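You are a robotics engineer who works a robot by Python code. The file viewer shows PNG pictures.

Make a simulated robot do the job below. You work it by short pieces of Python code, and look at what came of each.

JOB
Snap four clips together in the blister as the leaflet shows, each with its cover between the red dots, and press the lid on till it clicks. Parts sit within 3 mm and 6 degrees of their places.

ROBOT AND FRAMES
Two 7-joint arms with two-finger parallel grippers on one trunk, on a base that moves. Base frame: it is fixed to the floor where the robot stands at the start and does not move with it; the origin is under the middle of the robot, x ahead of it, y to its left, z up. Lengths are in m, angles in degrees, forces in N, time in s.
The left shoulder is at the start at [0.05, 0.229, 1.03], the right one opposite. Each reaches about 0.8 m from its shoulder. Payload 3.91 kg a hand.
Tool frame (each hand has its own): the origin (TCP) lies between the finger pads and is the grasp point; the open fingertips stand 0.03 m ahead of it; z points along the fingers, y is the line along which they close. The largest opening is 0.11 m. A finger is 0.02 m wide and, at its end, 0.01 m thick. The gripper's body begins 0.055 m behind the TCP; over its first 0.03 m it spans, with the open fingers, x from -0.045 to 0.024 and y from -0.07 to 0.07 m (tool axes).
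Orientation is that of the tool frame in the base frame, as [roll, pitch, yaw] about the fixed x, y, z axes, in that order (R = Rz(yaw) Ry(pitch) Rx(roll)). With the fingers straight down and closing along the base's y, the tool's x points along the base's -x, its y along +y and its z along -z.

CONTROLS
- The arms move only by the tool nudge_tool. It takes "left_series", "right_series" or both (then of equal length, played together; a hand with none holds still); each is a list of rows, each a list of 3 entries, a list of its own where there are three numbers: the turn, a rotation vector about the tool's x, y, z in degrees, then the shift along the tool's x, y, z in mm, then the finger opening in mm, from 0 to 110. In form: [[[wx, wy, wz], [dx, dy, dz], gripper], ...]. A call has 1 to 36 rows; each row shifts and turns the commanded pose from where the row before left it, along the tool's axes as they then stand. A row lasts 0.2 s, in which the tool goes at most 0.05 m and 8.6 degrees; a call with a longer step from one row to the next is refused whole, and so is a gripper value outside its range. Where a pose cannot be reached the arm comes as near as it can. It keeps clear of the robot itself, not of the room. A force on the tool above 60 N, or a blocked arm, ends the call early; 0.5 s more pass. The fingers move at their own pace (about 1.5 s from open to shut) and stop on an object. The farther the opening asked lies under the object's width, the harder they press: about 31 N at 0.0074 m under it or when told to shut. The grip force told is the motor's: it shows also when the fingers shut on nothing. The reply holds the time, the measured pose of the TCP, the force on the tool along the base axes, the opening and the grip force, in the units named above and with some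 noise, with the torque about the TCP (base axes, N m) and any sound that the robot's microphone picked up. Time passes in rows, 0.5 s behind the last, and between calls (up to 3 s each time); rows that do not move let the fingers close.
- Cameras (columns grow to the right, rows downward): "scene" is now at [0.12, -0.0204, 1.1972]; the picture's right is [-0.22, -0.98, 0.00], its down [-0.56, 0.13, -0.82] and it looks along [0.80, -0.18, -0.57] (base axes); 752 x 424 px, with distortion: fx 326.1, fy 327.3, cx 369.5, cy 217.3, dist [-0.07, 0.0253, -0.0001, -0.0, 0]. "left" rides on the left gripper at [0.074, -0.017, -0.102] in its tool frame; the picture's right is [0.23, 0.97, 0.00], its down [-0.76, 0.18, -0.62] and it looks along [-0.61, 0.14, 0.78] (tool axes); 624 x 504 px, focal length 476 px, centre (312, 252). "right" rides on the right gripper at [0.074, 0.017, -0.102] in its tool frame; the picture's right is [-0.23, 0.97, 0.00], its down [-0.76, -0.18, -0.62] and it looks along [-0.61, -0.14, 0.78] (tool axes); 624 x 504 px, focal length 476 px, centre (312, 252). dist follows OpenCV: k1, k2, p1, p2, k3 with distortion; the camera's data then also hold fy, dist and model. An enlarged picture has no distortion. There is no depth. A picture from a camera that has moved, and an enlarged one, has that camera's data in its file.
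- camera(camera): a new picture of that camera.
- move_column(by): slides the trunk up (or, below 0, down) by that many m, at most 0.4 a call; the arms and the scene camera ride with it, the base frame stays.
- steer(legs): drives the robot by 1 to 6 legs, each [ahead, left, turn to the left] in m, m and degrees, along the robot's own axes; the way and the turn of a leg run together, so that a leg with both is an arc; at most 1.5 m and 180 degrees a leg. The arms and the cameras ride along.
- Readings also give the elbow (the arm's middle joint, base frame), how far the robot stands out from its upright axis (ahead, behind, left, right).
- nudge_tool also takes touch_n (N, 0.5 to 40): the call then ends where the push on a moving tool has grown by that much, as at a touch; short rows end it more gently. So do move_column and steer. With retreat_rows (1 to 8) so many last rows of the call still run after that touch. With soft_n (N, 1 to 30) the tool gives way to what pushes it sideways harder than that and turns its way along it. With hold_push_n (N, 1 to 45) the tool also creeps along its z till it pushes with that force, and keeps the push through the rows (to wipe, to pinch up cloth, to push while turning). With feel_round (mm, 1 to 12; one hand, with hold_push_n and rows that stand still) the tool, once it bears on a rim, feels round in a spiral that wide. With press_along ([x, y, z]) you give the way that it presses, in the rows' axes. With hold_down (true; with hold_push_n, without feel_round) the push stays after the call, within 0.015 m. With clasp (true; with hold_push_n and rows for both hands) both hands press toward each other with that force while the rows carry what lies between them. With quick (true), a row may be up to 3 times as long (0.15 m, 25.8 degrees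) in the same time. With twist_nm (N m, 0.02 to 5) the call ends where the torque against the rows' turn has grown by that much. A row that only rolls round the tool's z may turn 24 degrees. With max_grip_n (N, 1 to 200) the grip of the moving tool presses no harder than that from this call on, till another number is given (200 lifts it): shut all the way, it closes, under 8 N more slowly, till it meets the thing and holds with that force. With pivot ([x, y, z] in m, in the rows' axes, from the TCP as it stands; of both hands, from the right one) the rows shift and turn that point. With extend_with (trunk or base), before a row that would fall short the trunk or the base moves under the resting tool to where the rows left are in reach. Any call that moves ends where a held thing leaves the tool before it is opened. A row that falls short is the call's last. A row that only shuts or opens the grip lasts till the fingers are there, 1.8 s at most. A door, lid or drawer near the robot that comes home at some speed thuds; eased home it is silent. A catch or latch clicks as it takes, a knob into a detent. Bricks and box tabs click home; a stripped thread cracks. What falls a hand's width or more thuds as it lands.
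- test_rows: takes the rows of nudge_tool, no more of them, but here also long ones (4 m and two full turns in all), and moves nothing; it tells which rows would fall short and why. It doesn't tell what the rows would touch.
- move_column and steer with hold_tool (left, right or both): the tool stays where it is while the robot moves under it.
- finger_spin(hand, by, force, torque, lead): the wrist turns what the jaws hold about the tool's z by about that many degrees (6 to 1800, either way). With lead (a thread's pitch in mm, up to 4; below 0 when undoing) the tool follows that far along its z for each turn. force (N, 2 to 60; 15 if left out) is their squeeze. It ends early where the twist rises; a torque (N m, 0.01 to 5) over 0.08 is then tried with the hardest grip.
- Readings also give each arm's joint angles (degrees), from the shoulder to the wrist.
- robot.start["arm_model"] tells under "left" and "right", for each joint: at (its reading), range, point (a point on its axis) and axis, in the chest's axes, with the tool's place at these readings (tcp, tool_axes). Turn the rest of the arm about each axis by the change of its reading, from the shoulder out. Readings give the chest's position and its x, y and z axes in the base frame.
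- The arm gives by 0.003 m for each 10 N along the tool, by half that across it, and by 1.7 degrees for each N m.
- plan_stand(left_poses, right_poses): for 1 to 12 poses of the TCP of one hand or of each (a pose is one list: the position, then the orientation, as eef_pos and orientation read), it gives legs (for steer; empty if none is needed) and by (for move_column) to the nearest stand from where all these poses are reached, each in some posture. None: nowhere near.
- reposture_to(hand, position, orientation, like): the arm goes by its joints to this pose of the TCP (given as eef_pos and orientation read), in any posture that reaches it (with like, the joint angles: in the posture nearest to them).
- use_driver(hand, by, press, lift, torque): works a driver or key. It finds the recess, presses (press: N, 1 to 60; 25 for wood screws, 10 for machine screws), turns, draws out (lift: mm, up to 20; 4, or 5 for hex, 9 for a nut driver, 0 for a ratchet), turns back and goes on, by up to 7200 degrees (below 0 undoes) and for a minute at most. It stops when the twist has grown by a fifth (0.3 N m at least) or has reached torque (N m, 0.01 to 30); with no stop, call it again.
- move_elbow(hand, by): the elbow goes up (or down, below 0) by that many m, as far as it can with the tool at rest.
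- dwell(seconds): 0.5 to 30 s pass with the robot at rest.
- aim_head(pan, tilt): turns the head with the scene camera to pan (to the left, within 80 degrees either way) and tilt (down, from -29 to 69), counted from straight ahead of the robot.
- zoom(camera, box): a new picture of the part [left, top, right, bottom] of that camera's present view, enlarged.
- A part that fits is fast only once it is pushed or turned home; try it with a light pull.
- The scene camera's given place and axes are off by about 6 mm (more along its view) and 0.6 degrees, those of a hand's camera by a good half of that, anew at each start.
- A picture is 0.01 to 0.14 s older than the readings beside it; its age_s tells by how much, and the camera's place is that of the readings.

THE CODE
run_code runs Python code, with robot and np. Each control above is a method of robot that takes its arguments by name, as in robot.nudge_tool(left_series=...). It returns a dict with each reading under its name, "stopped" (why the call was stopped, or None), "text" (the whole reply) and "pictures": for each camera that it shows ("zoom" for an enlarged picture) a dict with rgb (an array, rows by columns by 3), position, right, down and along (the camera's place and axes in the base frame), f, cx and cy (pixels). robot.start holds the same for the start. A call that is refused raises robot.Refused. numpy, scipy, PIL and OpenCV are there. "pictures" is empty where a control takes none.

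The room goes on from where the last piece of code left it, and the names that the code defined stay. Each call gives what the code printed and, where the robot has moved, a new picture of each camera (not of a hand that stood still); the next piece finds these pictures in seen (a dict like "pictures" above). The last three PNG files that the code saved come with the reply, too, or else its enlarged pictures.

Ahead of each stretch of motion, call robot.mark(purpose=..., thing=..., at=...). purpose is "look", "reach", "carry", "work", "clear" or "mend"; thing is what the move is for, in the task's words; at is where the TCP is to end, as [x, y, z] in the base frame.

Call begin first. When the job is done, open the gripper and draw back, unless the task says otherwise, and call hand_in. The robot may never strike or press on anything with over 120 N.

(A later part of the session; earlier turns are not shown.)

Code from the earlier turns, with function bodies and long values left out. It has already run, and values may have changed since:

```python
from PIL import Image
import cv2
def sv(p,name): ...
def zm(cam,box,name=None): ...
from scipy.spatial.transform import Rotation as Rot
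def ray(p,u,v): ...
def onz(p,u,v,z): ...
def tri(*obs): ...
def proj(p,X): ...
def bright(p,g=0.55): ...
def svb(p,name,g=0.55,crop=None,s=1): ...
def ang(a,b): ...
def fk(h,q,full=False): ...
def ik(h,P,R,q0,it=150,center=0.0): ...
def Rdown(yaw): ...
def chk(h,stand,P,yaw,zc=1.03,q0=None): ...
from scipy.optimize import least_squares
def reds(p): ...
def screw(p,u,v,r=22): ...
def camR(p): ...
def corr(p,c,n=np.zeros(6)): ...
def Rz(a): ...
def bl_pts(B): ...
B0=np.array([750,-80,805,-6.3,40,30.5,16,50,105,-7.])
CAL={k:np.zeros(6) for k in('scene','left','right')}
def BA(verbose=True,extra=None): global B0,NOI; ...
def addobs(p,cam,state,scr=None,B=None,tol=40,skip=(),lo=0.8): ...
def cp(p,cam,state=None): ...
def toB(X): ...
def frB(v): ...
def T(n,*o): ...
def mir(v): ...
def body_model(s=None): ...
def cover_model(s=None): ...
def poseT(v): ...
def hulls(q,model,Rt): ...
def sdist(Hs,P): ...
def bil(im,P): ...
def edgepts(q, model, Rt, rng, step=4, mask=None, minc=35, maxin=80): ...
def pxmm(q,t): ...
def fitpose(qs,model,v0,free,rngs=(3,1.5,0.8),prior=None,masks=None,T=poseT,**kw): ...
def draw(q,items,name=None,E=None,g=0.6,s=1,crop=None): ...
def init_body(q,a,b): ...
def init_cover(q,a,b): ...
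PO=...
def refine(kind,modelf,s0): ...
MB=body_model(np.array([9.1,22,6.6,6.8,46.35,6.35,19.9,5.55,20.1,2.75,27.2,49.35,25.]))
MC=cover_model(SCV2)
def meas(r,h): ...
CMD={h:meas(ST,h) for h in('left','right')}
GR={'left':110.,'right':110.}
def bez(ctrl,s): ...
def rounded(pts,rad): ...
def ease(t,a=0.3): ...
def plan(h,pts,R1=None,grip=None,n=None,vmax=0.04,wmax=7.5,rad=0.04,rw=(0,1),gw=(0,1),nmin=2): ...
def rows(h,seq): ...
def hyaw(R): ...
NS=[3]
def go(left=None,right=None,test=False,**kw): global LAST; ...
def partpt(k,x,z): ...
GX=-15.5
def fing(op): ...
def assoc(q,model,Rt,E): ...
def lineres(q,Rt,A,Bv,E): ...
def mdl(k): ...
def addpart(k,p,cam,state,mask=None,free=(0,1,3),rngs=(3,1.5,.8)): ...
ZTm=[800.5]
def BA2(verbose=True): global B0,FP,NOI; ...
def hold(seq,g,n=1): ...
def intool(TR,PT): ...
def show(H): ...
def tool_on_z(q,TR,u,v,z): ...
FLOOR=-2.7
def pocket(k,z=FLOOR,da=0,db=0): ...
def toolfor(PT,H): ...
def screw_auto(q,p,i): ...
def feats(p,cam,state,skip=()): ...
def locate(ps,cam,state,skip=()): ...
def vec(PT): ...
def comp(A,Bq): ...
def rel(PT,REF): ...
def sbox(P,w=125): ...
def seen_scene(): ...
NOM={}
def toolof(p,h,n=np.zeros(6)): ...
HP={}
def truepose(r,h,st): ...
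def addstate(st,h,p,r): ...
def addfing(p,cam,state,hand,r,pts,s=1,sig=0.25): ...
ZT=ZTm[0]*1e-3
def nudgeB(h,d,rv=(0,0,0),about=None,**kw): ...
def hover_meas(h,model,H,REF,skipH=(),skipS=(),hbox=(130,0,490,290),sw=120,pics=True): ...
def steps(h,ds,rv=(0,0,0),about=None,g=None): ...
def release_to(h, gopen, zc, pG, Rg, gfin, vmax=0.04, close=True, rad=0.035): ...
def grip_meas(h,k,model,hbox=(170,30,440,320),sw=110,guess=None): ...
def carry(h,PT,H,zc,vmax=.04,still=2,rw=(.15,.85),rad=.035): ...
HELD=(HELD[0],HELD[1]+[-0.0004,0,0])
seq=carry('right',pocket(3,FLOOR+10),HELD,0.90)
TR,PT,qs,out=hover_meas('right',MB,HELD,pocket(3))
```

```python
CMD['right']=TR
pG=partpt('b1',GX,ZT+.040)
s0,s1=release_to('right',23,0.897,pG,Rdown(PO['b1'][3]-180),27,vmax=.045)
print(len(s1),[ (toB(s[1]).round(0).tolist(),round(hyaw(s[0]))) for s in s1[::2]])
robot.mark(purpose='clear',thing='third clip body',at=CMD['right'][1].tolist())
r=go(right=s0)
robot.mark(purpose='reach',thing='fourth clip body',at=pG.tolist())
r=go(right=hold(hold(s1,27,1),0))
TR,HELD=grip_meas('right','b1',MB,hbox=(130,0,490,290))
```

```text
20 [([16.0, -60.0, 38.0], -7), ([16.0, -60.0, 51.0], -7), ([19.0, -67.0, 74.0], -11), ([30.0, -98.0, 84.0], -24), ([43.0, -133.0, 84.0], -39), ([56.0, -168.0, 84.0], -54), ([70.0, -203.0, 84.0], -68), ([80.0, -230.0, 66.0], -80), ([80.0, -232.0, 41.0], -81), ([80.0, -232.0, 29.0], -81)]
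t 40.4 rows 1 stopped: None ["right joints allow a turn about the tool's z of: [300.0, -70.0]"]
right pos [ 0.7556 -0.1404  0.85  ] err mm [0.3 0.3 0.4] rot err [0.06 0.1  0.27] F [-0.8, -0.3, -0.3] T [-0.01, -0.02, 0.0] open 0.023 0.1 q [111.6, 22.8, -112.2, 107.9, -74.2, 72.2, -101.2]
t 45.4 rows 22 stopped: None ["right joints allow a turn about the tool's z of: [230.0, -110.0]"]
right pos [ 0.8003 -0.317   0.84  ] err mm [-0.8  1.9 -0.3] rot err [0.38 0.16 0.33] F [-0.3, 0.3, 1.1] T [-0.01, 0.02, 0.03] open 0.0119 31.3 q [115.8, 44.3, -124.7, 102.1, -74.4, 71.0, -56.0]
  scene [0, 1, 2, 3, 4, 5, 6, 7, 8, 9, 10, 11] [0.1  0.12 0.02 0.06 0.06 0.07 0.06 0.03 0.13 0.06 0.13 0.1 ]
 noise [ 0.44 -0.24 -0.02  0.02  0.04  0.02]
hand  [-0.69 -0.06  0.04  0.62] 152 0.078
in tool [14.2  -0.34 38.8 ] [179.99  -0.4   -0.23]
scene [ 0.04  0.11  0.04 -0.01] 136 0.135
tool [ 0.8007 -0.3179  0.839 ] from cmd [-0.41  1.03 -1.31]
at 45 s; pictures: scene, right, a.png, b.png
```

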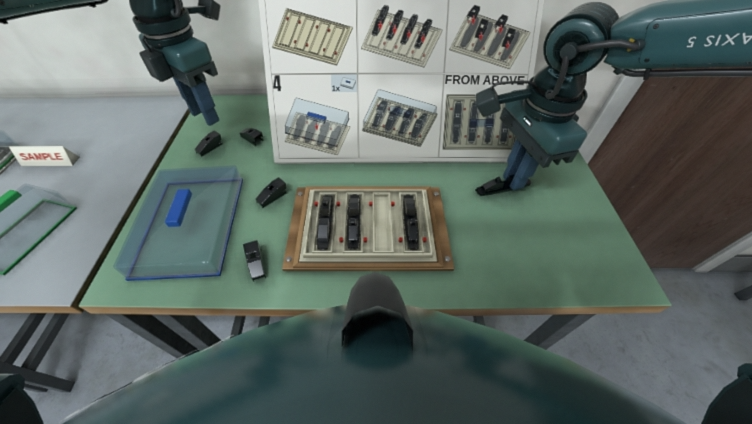

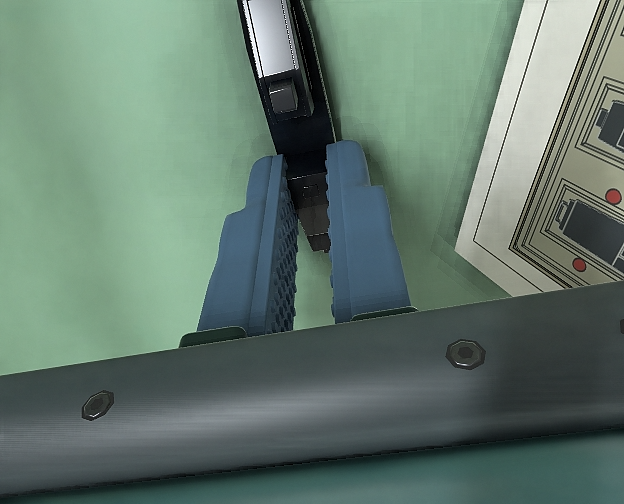

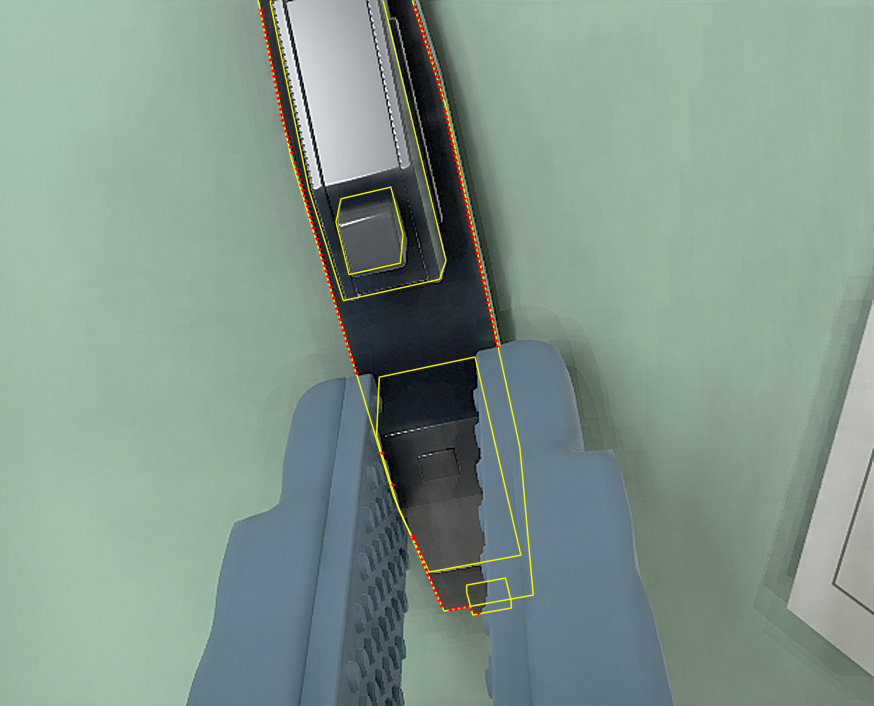

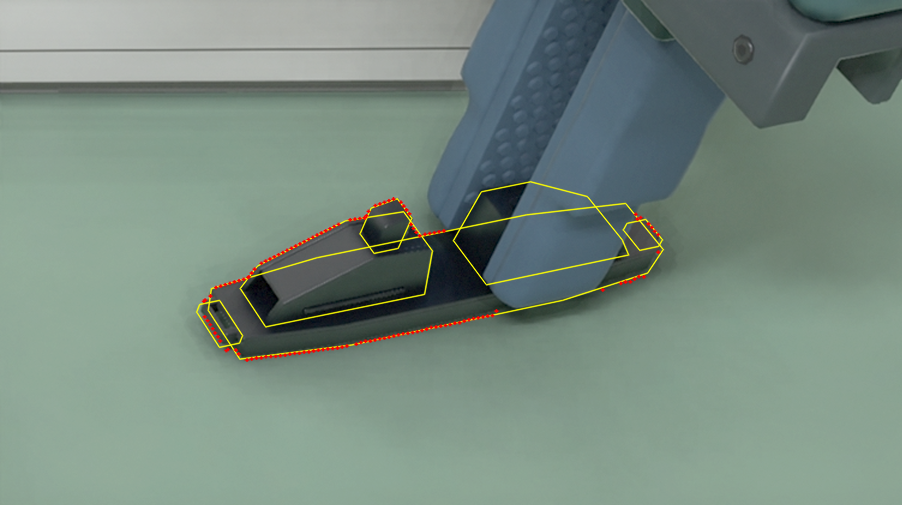

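```python
HELD=(Rz(0.5)@HELD[0],HELD[1]+[0,0.0003,0])
CMD['right']=TR
seq=carry('right',pocket(2,FLOOR+10),HELD,0.903,rw=(.1,.85))
print([ (toB(s[1]).round(0).tolist(),round(hyaw(s[0]))) for s in seq[::2]])
print(robot.test_rows(right_series=rows('right',seq))['text'])
```

```text
[([80.0, -231.0, 27.0], -81), ([80.0, -231.0, 38.0], -81), ([80.0, -231.0, 58.0], -88), ([74.0, -219.0, 85.0], -101), ([60.0, -186.0, 90.0], -116), ([44.0, -152.0, 90.0], -130), ([29.0, -118.0, 90.0], -145), ([14.0, -84.0, 90.0], -160), ([-1.0, -50.0, 90.0], -174), ([-12.0, -25.0, 77.0], 176), ([-14.0, -20.0, 58.0], 174), ([-14.0, -20.0, 47.0], 174), ([-14.0, -20.0, 46.0], 174)]
every row is in reach
at 45 s; pictures: scene
```

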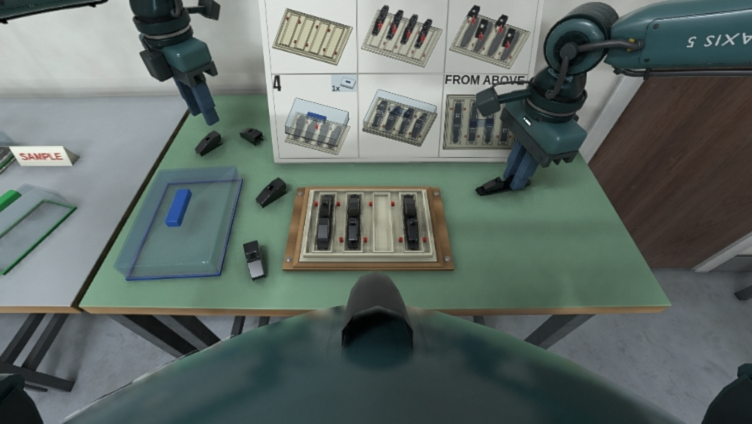

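```python
robot.mark(purpose='carry',thing='fourth clip body to the third pocket',at=seq[-1][1].tolist())
r=go(right=seq)
TR,PT,qs,out=hover_meas('right',MB,HELD,pocket(2))
```

```text
t 50.7 rows 26 stopped: None ["right joints allow a turn about the tool's z of: [120.0, -260.0]"]
right pos [ 0.7302 -0.0983  0.8589] err mm [ 1.  -0.2  0. ] rot err [-0.11  0.01 -0.17] F [0.3, -0.5, -0.5] T [-0.01, 0.01, -0.02] open 0.0119 31.1 q [129.6, 7.8, -127.5, 109.7, -55.8, 53.9, 76.6]
  right [1, 4, 7, 10, 11] [0.23 0.16 0.02 0.03 0.02]
  right [4, 7] [0.16 0.06]
 noise [ 0.87 -0.77 -0.03  0.02  0.04 -0.15]
  scene [0, 1, 2, 3, 6, 7, 8, 9, 10, 11] [0.07 0.09 0.03 0.09 0.07 0.03 0.1  0.03 0.09 0.09]
 noise [ 0.5  -0.4  -0.06  0.04  0.04  0.02]
tool [ 0.7313 -0.099   0.8575] from cmd [ 2.17 -0.74 -1.36]
predicted [ 2.11 -0.86  8.62 -0.12  0.09 -0.15]
 seen a [ 2.35 -0.62  0.26] 152 0.08
 seen b [ 3.31 -0.92  0.32] 60 0.185
at 51 s; pictures: scene, right, a.png, b.png
```

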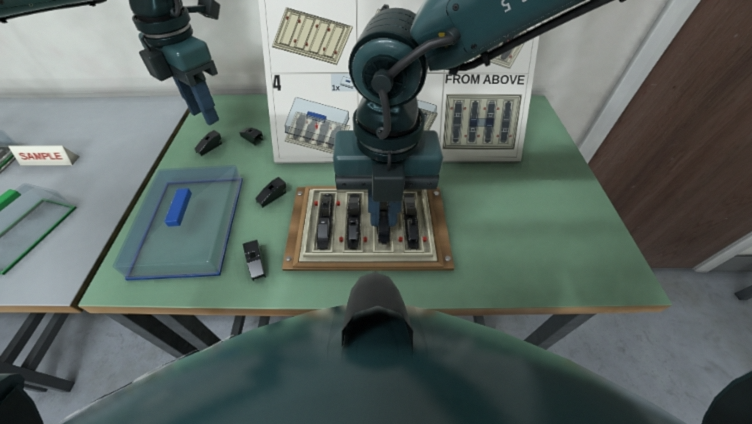

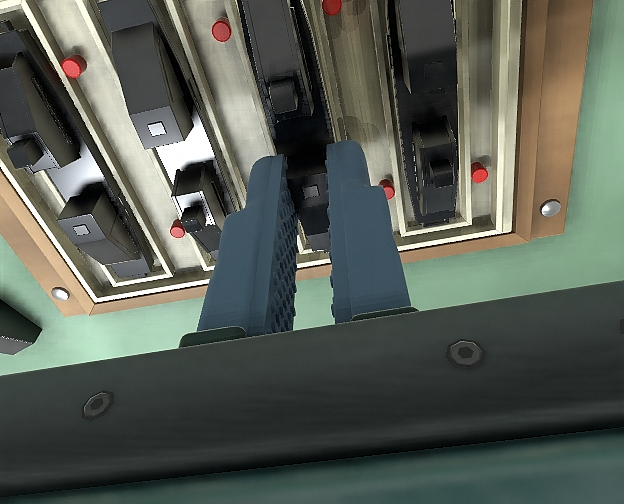

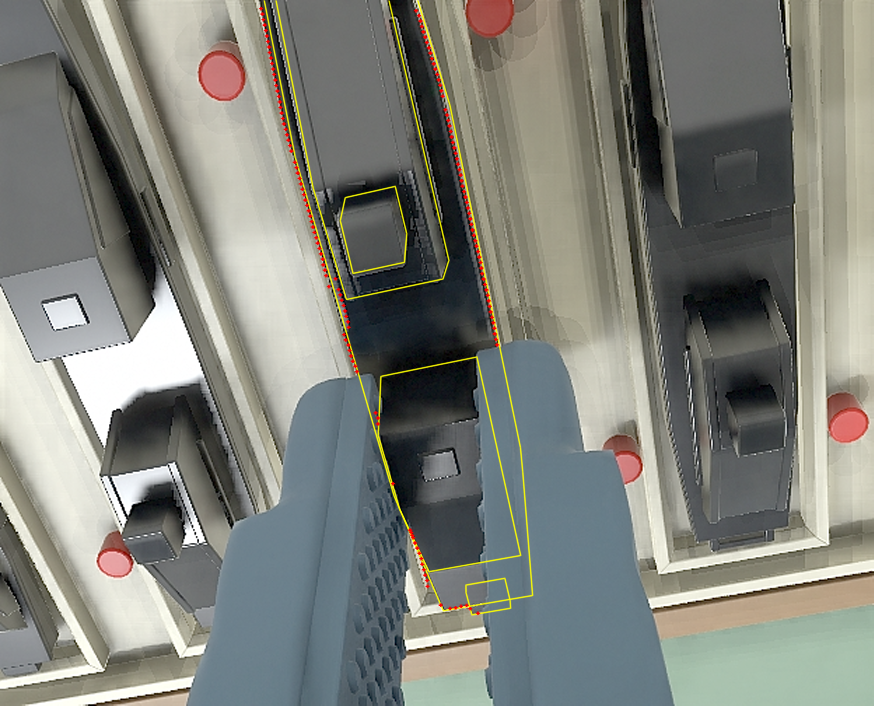

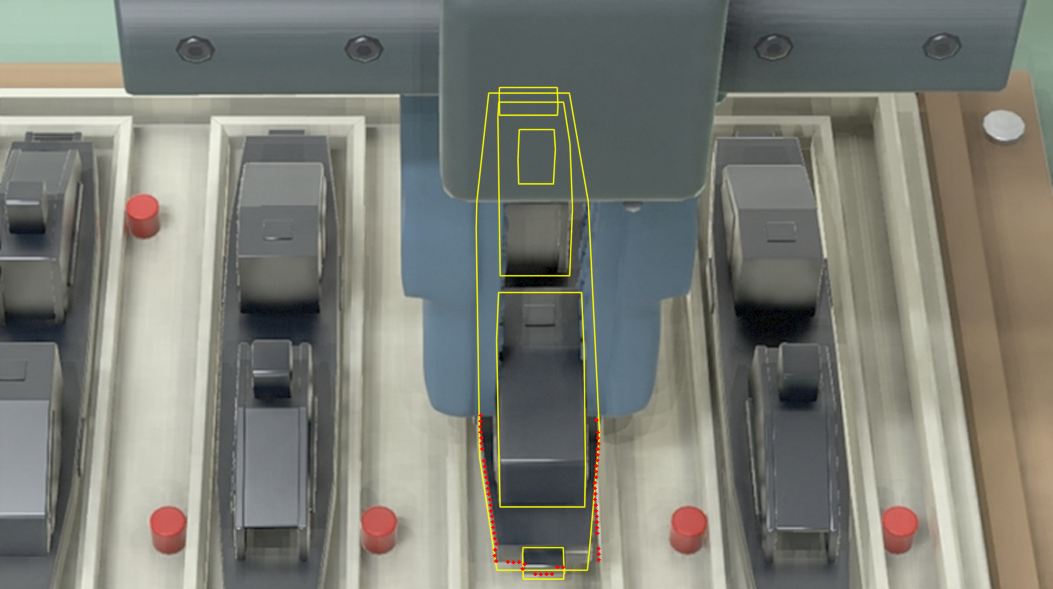

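```python
robot.mark(purpose='carry',thing='fourth clip body into the third pocket',at=toolfor(pocket(2),HELD)[1].tolist())
r=go(right=steps('right',[(-2.3,.75,-1),(0,0,-1),(0,0,-1.5),(0,0,-1.5),(0,0,-1.5),(0,0,-1.5),(0,0,-1),(0,0,-1),(0,0,-1),(0,0,-1),(0,0,-1)],(0.1,0,-.2),PT[1]),touch_n=5)
TR,PT,qs,out=hover_meas('right',MB,HELD,pocket(2))
```

```text
t 53.5 rows 11 stopped: stopped in row 11 (right hand): the force on the tool changed by as much as was asked; the commanded pose now lies on the row's line, as far along as the tool got ["right joints allow a turn about the tool's z of: [120.0, -260.0]", "stopped in row 11 (right hand): the force on the tool changed by as much as was asked; the commanded pose now lies on the row's line, as far along as the tool got"]
right pos [ 0.7276 -0.0973  0.8496] err mm [ 0.6 -0.2  3.7] rot err [-0.2   0.12  0.03] F [1.0, -0.1, -0.4] T [-0.02, -0.01, -0.01] open 0.0119 30.8 q [128.9, 7.1, -128.2, 110.3, -56.8, 52.5, 77.6]
  right [1, 4, 7, 10, 11] [0.21 0.12 0.06 0.01 0.08]
  right [4] [0.19]
 noise [ 0.44  1.44  0.26  0.03  0.08 -0.16]
  scene [0, 1, 2, 3, 6, 7, 8, 10, 11] [0.1  0.11 0.02 0.07 0.05 0.02 0.13 0.14 0.12]
 noise [ 0.38 -0.27  0.04  0.03  0.03  0.02]
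tool [ 0.7289 -0.0985  0.8483] from cmd [ 2.03 -1.22  2.37]
predicted [-0.35 -0.58 -0.66 -0.1   0.11 -0.13]
 seen a [ 0.35 -0.39  0.65] 172 0.141
 seen b [-0.26 -0.21  1.6 ] 61 0.245
at 54 s; pictures: scene, right, a.png, b.png
```

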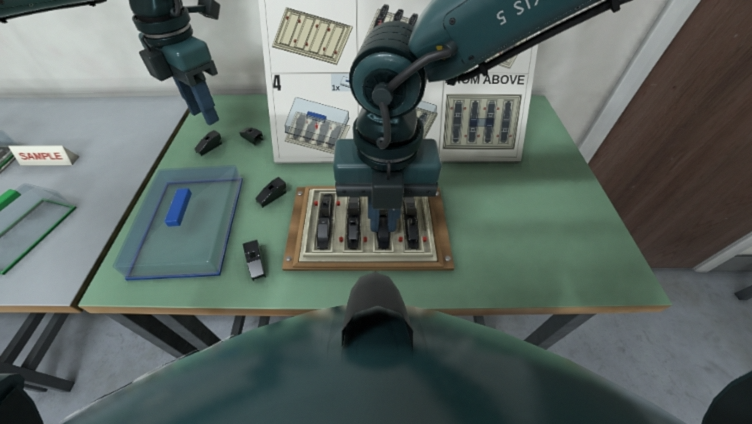

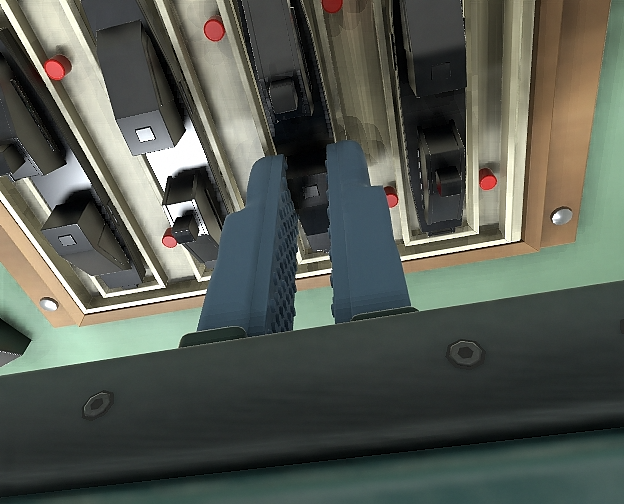

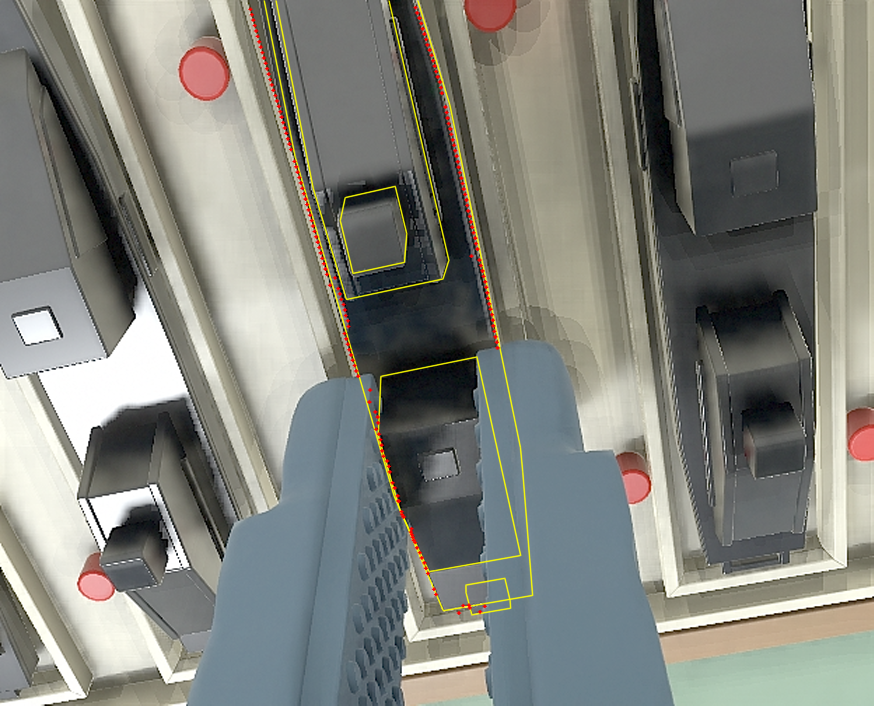

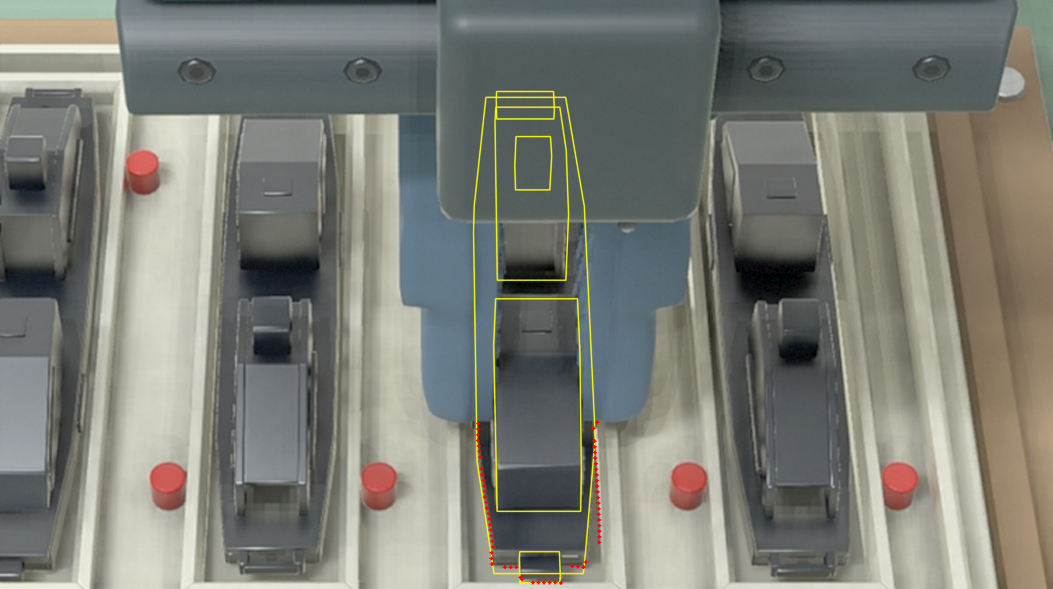

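```python
CMD['right']=TR
Rp=Rdown(B0[3]+90)@Rot.from_euler('y',-15,degrees=True).as_matrix()
camP=frB([10,-335,235]);pP=camP-Rp@NOM['right'][1];print(toB(pP),Rp[:,2]@Rz(B0[3]))
qq=dict(position=camP,right=(Rp@NOM['right'][0])[:,0],down=(Rp@NOM['right'][0])[:,1],along=(Rp@NOM['right'][0])[:,2],f=476,cx=312,cy=252)
print(proj(qq,np.array([frB([a,b,10]) for a in(50,-50) for b in(60,-60)])).round(0))
R0,p0=CMD['right'];s0=[(R0,p0,23)];GR['right']=23
s1=plan('right',[p0+[0,0,.075],pP],Rp,grip=110,rw=(.2,1),gw=(.3,.8),rad=.05);GR['right']=0
print(len(s1),[ (toB(s[1]).round(0).tolist(),round(hyaw(s[0])),round(s[2])) for s in s1[::2]])
print(robot.test_rows(right_series=rows('right',s0+s1))['text'])
```

```text
[  27.1    -237.3669  155.7696] [-0.      0.2588 -0.9659]
[[349. 309.]
 [323. 232.]
 [456. 291.]
 [459. 207.]]
19 [([-15.0, -21.0, 37.0], 174, 23), ([-15.0, -21.0, 52.0], 174, 23), ([-14.0, -24.0, 82.0], 172, 23), ([-9.0, -49.0, 114.0], 162, 35), ([-1.0, -90.0, 125.0], 147, 53), ([7.0, -131.0, 133.0], 132, 72), ([15.0, -172.0, 142.0], 118, 90), ([22.0, -208.0, 150.0], 103, 108), ([26.0, -230.0, 154.0], 89, 110), ([27.0, -237.0, 156.0], 84, 110)]
every row is in reach
at 54 s; pictures: scene
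```

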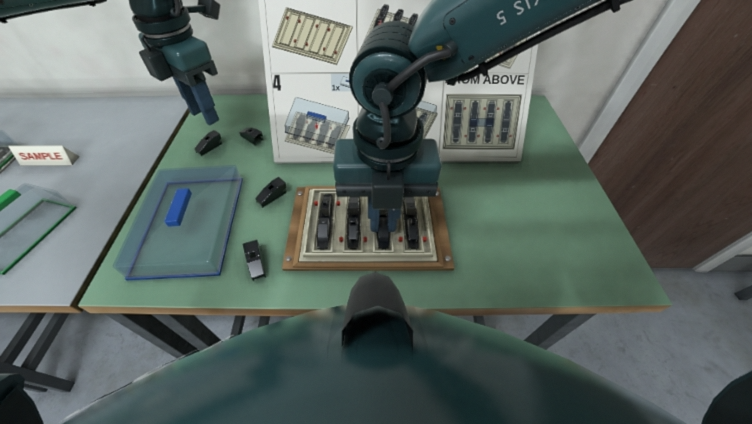

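```python
Rp=Rdown(B0[3]+90)@Rot.from_euler('y',-20,degrees=True).as_matrix()
camP=frB([0,-340,235]);pP=camP-Rp@NOM['right'][1];print(toB(pP))
GR['right']=23;s1=plan('right',[p0+[0,0,.075],pP],Rp,grip=110,rw=(.2,1),gw=(.3,.8),rad=.05);GR['right']=0
t=robot.test_rows(right_series=rows('right',s0+s1))['text'];print(t)
if 'every row' in t:
    robot.mark(purpose='clear',thing='fourth clip body',at=pP.tolist())
    r=go(right=s0+s1)
```

```text
[  17.1    -235.833   164.5804]
every row is in reach
t 58.4 rows 21 stopped: None ["right joints allow a turn about the tool's z of: [50.0, -310.0]"]
right pos [ 0.7368 -0.3149  0.9783] err mm [-0.9  0.9  0.8] rot err [ 0.01  0.09 -0.47] F [0.8, -0.5, -0.9] T [-0.02, 0.01, 0.0] open 0.1096 0.0 q [136.1, 61.1, -122.2, 111.0, -52.8, 77.9, 132.9]
at 58 s; pictures: scene, right
```

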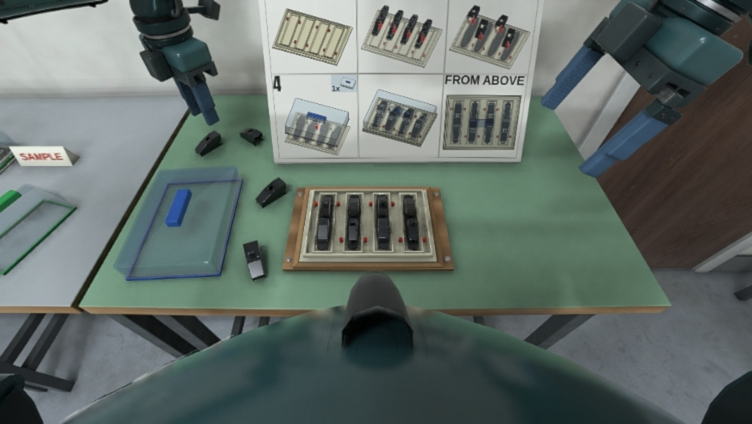

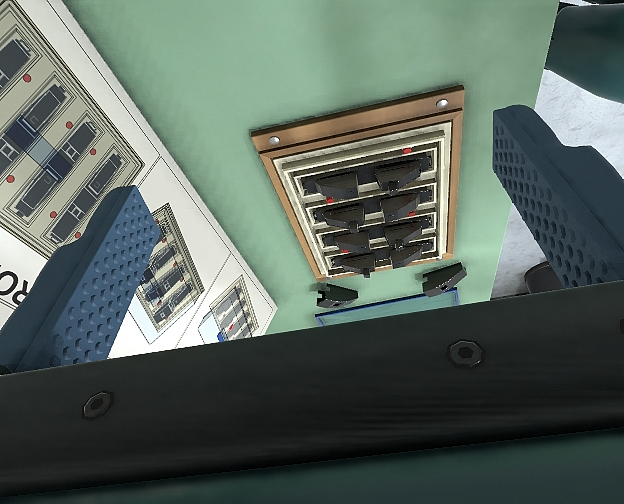

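```python
st=NS[0];SR=st
Sb=zm('scene',[278,178,460,280]);Rb=zm('right',[240,80,480,290]);Rz2=zm('right',[285,140,450,285]);Sz=zm('scene',[305,184,432,256])
locate([Sb],'scene',st);locate([Rb,Rz2],'right',st);addstate(st,'right',Rb,LAST)
qs=cp(Sz,'scene',st);qr=cp(Rz2,'right',st)
draw(qs,[(MB,pocket(k)) for k in range(4)],'a.png',s=1.7)
im=draw(qr,[(MB,pocket(k)) for k in range(4)],s=2);Image.fromarray(im[::-1,::-1]).save('b.png')
Image.fromarray(draw(qr,[],s=2)[::-1,::-1]).save('c.png')
```

```text
scene [0, 1, 2, 3, 4, 5, 6, 7, 8, 9, 10, 11] [0.06 0.2  0.04 0.08 0.06 0.09 0.07 0.04 0.12 0.09 0.15 0.12]
 noise [ 0.22 -0.34 -0.03  0.02 -0.    0.02]
  right [9, 11] [0.01 0.02]
 noise [ 0.43  0.65  0.18  0.1  -0.03 -0.07]
at 58 s; pictures: a.png, b.png, c.png
```

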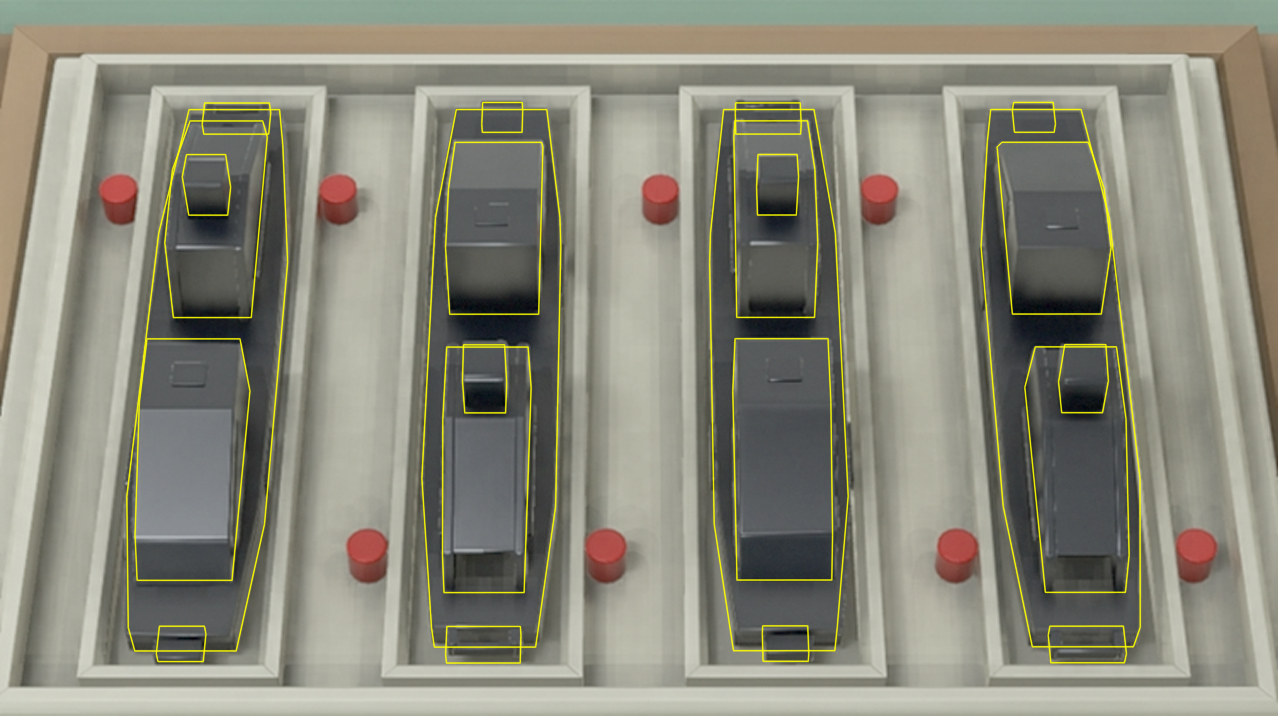

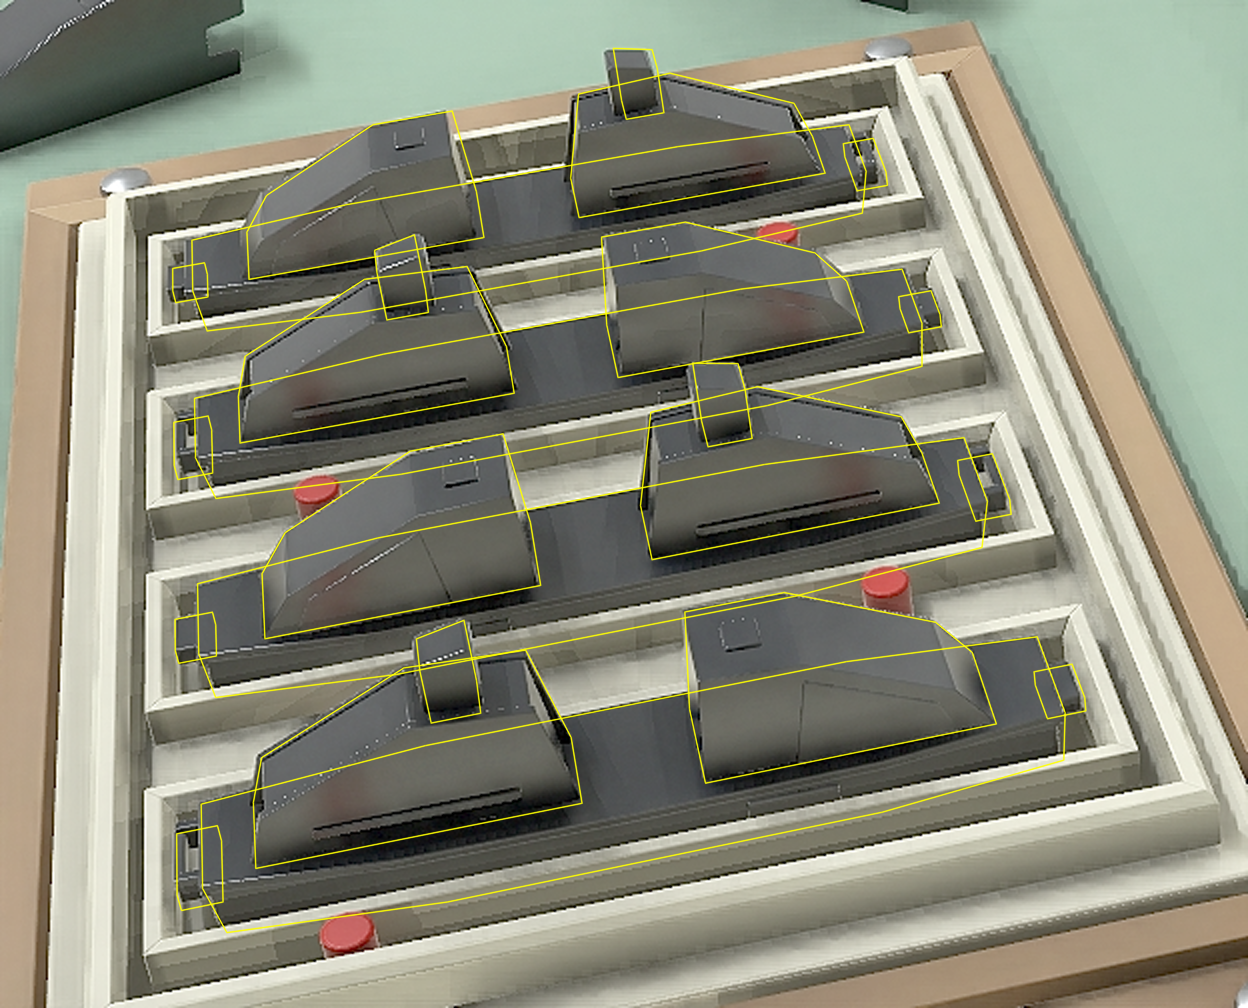

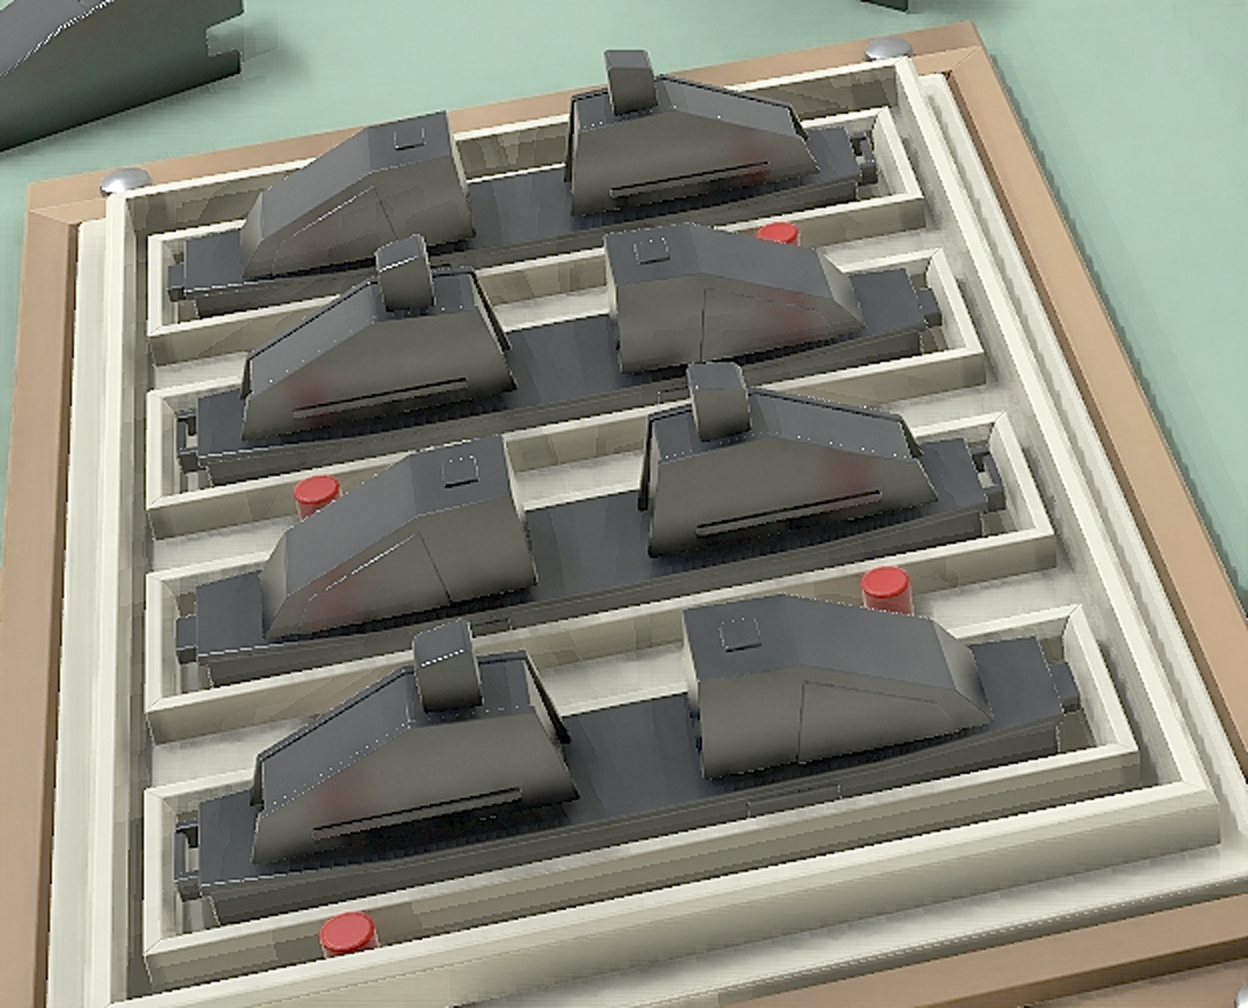

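```python
BOFF={0:(-.5,0),1:(.2,0),2:(-.2,0),3:(-.3,0)}
BA2(False);ZT=ZTm[0]*1e-3;print(B0.round(2),ZT,CAL['left'].round(2))
La=zm('left',[215,70,435,248]);addstate(st,'left',La,LAST)
v,E,e=fitpose([cp(La,'left')],MC,PO['c4'],[0,1,3],minc=16);print((v-PO['c4']).round(2),toolof(La,'left')[1],LAST['left_eef_pos'],truepose(None,'left',4)[1])
CMD['left']=truepose(None,'left',4)
CX=24.
pG=partpt('c4',CX,ZT+.0355)
robot.mark(purpose='reach',thing='first cover',at=pG.tolist())
r=go(left=hold(hold(plan('left',[pG],Rdown(PO['c4'][3]),grip=30,vmax=.014),30,1),0))
TR,HELD=grip_meas('left','c4',MC,hbox=(190,50,430,290),sw=80)
```

```text
[745.52 -79.41 812.9   -6.08  40.16  32.01  16.25  58.11 105.28  -6.32] 0.800280884436956 [-0.82 -1.61  2.38 -0.12 -0.12 -0.18]
[1.21 0.21 0.   0.5  0.   0.  ] [0.9657 0.178  0.8838] [0.9647, 0.1769, 0.8837] [0.9653 0.178  0.8843]
t 60.4 rows 8 stopped: None ["left joints allow a turn about the tool's z of: [160.0, -190.0]"]
left pos [0.951  0.1865 0.8368] err mm [-0.8 -0.5  1. ] rot err [ 0.14  0.14 -0.08] F [0.8, -0.8, 0.7] T [0.04, -0.01, 0.02] open 0.0175 30.5 q [103.9, 40.8, -114.5, 73.8, -75.5, 78.6, -8.5]
  scene [0, 1, 2, 3, 4, 5, 6, 7, 8, 9, 10, 11] [0.13 0.16 0.05 0.05 0.04 0.05 0.11 0.03 0.13 0.07 0.13 0.15]
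 noise [ 0.05 -0.23  0.02  0.02  0.    0.01]
hand  [-0.65  0.16  0.04  1.04] 95 0.245
in tool [23.65  0.23 36.25] [-179.97   -0.13  178.82]
scene [-0.48 -0.3   0.04 -0.55] 79 0.038
tool [0.9516 0.1871 0.8366] from cmd [-0.15  0.06  0.8 ]
at 60 s; pictures: scene, left, a.png, b.png
```

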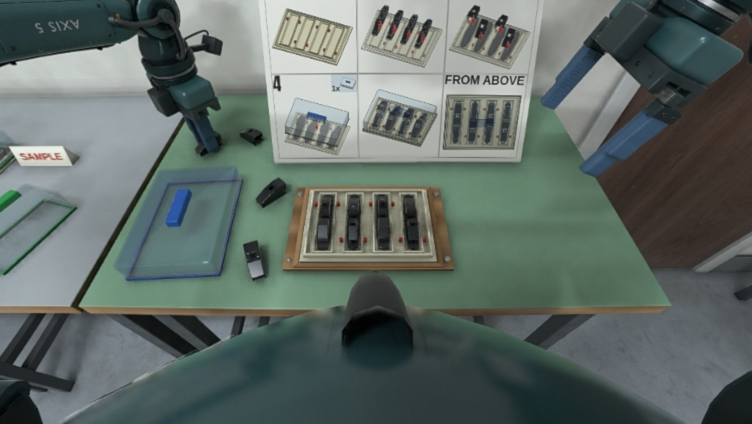

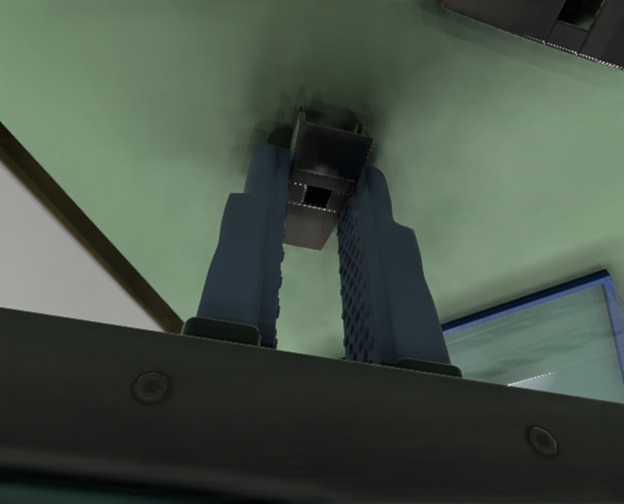

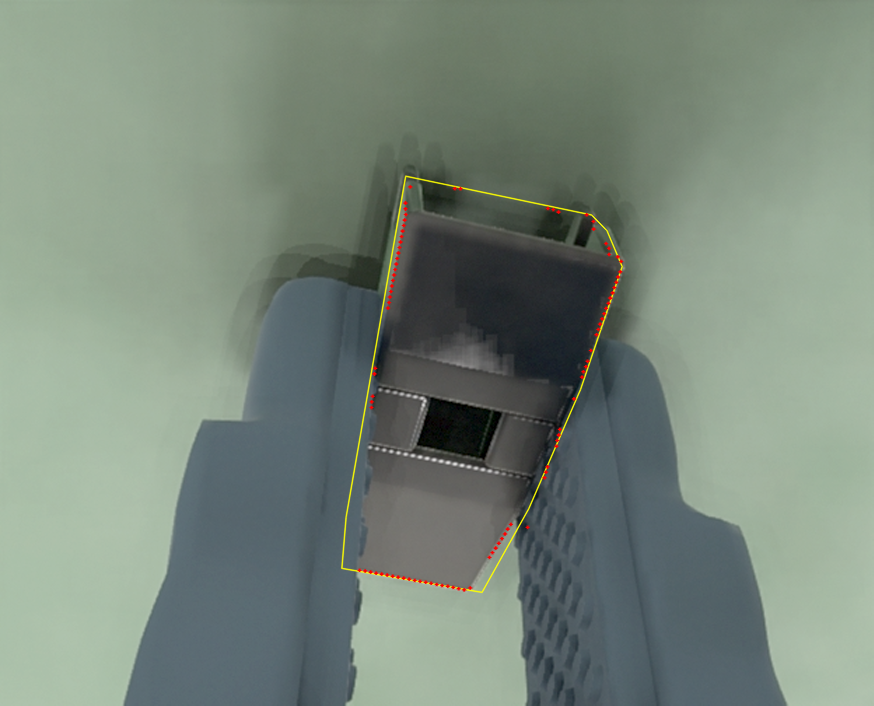

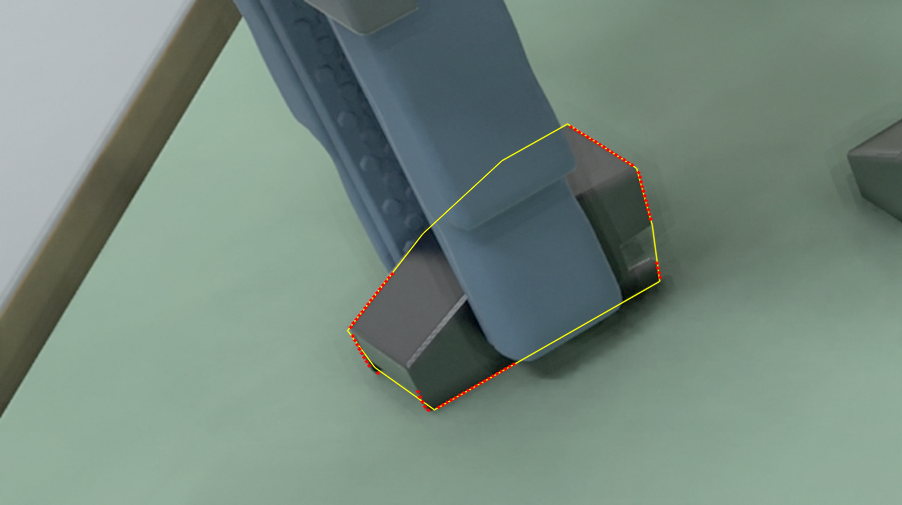

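```python
KP=dict(rL=(0,9.55,20.5),rR=(0,-9.55,20.5),nL=(47.8,8.1,8.7),nR=(47.8,-8.1,8.7),hrL=(17.5,3.9,19.5),hrR=(17.5,-3.9,19.5),hfL=(24.7,3.9,18.1),hfR=(24.7,-3.9,18.1))
CE=[('rL','rR'),('nL','nR'),('hrL','hrR'),('hfL','hfR'),('hrL','hfL'),('hrR','hfR')]
def drawk(q,PT,name=None,s=2,g=.55,crop=None):
    im=draw(q,[(MC,PT)],s=s,g=g)
    for a,b in CE:
        uv=proj(q,np.array([KP[a],KP[b]])*1e-3@PT[0].T+PT[1]);cv2.polylines(im,[np.int32(((uv+.5)*s-.5)*16)],False,(0,255,255),1,cv2.LINE_AA,4)
    if name:Image.fromarray(im).save(name)
    return im
def fitkp(q,pts,s,v0,free=(0,1,3)):
    X=np.array([KP[k] for k in pts])*1e-3;uv=(np.array(list(pts.values()))+.5)/s-.5;v=np.array(v0,float);free=list(free)
    def res(x):
        w=v.copy();w[free]=x;R,t=poseT(w);return ((proj(q,X@R.T+t)-uv)/pxmm(q,t)).ravel()
    o=least_squares(res,v[free],loss='soft_l1',f_scale=.2);v[free]=o.x;print(' res',o.fun.round(2));return v
st=NS[0];q=cp(HP[(st,'left')],'left',st)
v=fitkp(q,dict(rR=(408,208),rL=(622,262),nL=(471,589),hrR=(428,397),hrL=(503,411),hfL=(488,461),hfR=(415,447)),1.4,vec(comp(TR,HELD)))
HELD=intool(TR,poseT(v));print(show(HELD),(v-PO['c4']).round(2))
Hz=zm('left',[250,95,400,260]);drawk(cp(Hz,'left',st),poseT(v),'a.png');
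```

```text
res [ 0.13  0.62 -0.14  0.01  0.03 -0.13 -0.03 -0.4   0.4  -0.15 -0.01  0.16 -0.33  0.02]
(array([24.16,  0.03, 36.24]), array([-179.97,   -0.13, -179.98])) [-0.14 -0.04  0.04 -0.16  0.    0.  ]
at 60 s; pictures: a.png
```

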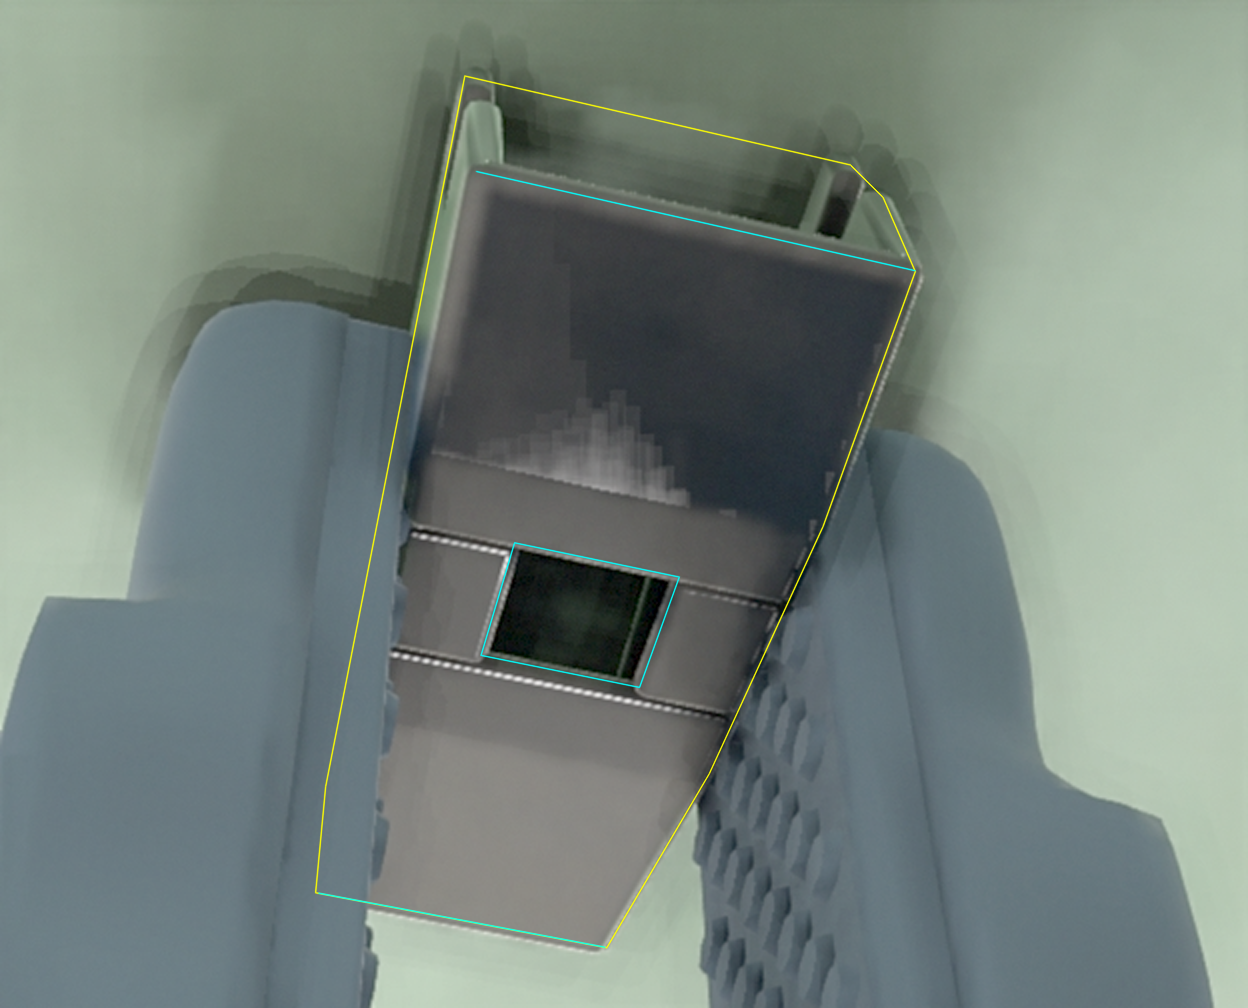

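```python
def boxpts(x,y,z,n=5): return np.array(np.meshgrid(np.linspace(*x,n),np.linspace(*y,2*n-1),np.linspace(*z,n))).reshape(3,-1).T
def gpts(h,op):
    s=1 if h=='right' else -1
    cyl=np.array([[48*np.cos(a),48*np.sin(a),z] for a in np.linspace(0,6.28,16) for z in(-130,-170,-210,-250)])
    return dict(fing=boxpts((-10,10),(-op/2-17,op/2+17),(-55,30)),body=boxpts((-30,30),(-72,72),(-125,-55)),motor=boxpts((-45,0),(-25,25),(-125,-55)),cam=boxpts((55,103),(s*17-25,s*17+25),(-140,-85)),wrist=cyl)
def leafdist(P):
    n=np.array([-.862,.507]);d1=(P[:,0]-130)*n[0]+(P[:,2]+7)*n[1];d2=np.maximum(P[:,1]-159,-263-P[:,1]);d3=P[:,2]-258
    D=np.c_[d1,d2,d3];return np.where((D>0).any(1),np.linalg.norm(np.maximum(D,0),axis=1),D.max(1))
def clear(h,seq):
    out={}
    for R,p,g in seq:
        for k,P in gpts(h,max(g,18)).items():out[k]=min(out.get(k,1e9),round(float(leafdist(toB(P*1e-3@R.T+p)).min())))
    return out
CZ=6.3
def seat(k,dz=0): return comp(pocket(k,FLOOR+CZ+dz,*BOFF[k]),(np.eye(3),np.array([-3.7e-3,0,0])))
CMD['left']=TR
Rt,pt=toolfor(seat(0,17.5),HELD);p0=TR[1];zc=0.915
seq=hold(plan('left',[[p0[0],p0[1],zc],frB([110,225,zc*1e3-B0[2]]),[pt[0],pt[1],zc],pt],Rt,rw=(.1,.88),rad=.05),0,2)
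print(len(seq),toB(pt),hyaw(Rt),clear('left',seq));print([ (toB(s[1]).round(0).tolist(),round(hyaw(s[0]))) for s in seq[::2]])
print(robot.test_rows(left_series=rows('left',seq))['text'])
```

```text
33 [19.8793 60.2425 57.3981] -6.059160453834998 {'fing': 55, 'body': 48, 'motor': 92, 'cam': 27, 'wrist': 88}
[([177.0, 287.0, 25.0], 136), ([177.0, 287.0, 32.0], 136), ([177.0, 287.0, 46.0], 133), ([176.0, 286.0, 68.0], 124), ([166.0, 277.0, 93.0], 110), ([142.0, 255.0, 102.0], 96), ([119.0, 230.0, 102.0], 81), ([99.0, 203.0, 102.0], 66), ([82.0, 174.0, 102.0], 52), ([66.0, 144.0, 102.0], 37), ([49.0, 114.0, 102.0], 22), ([34.0, 86.0, 100.0], 8), ([23.0, 67.0, 88.0], -2), ([20.0, 61.0, 72.0], -6), ([20.0, 60.0, 61.0], -6), ([20.0, 60.0, 57.0], -6), ([20.0, 60.0, 57.0], -6)]
every row is in reach
at 60 s; pictures: scene
```

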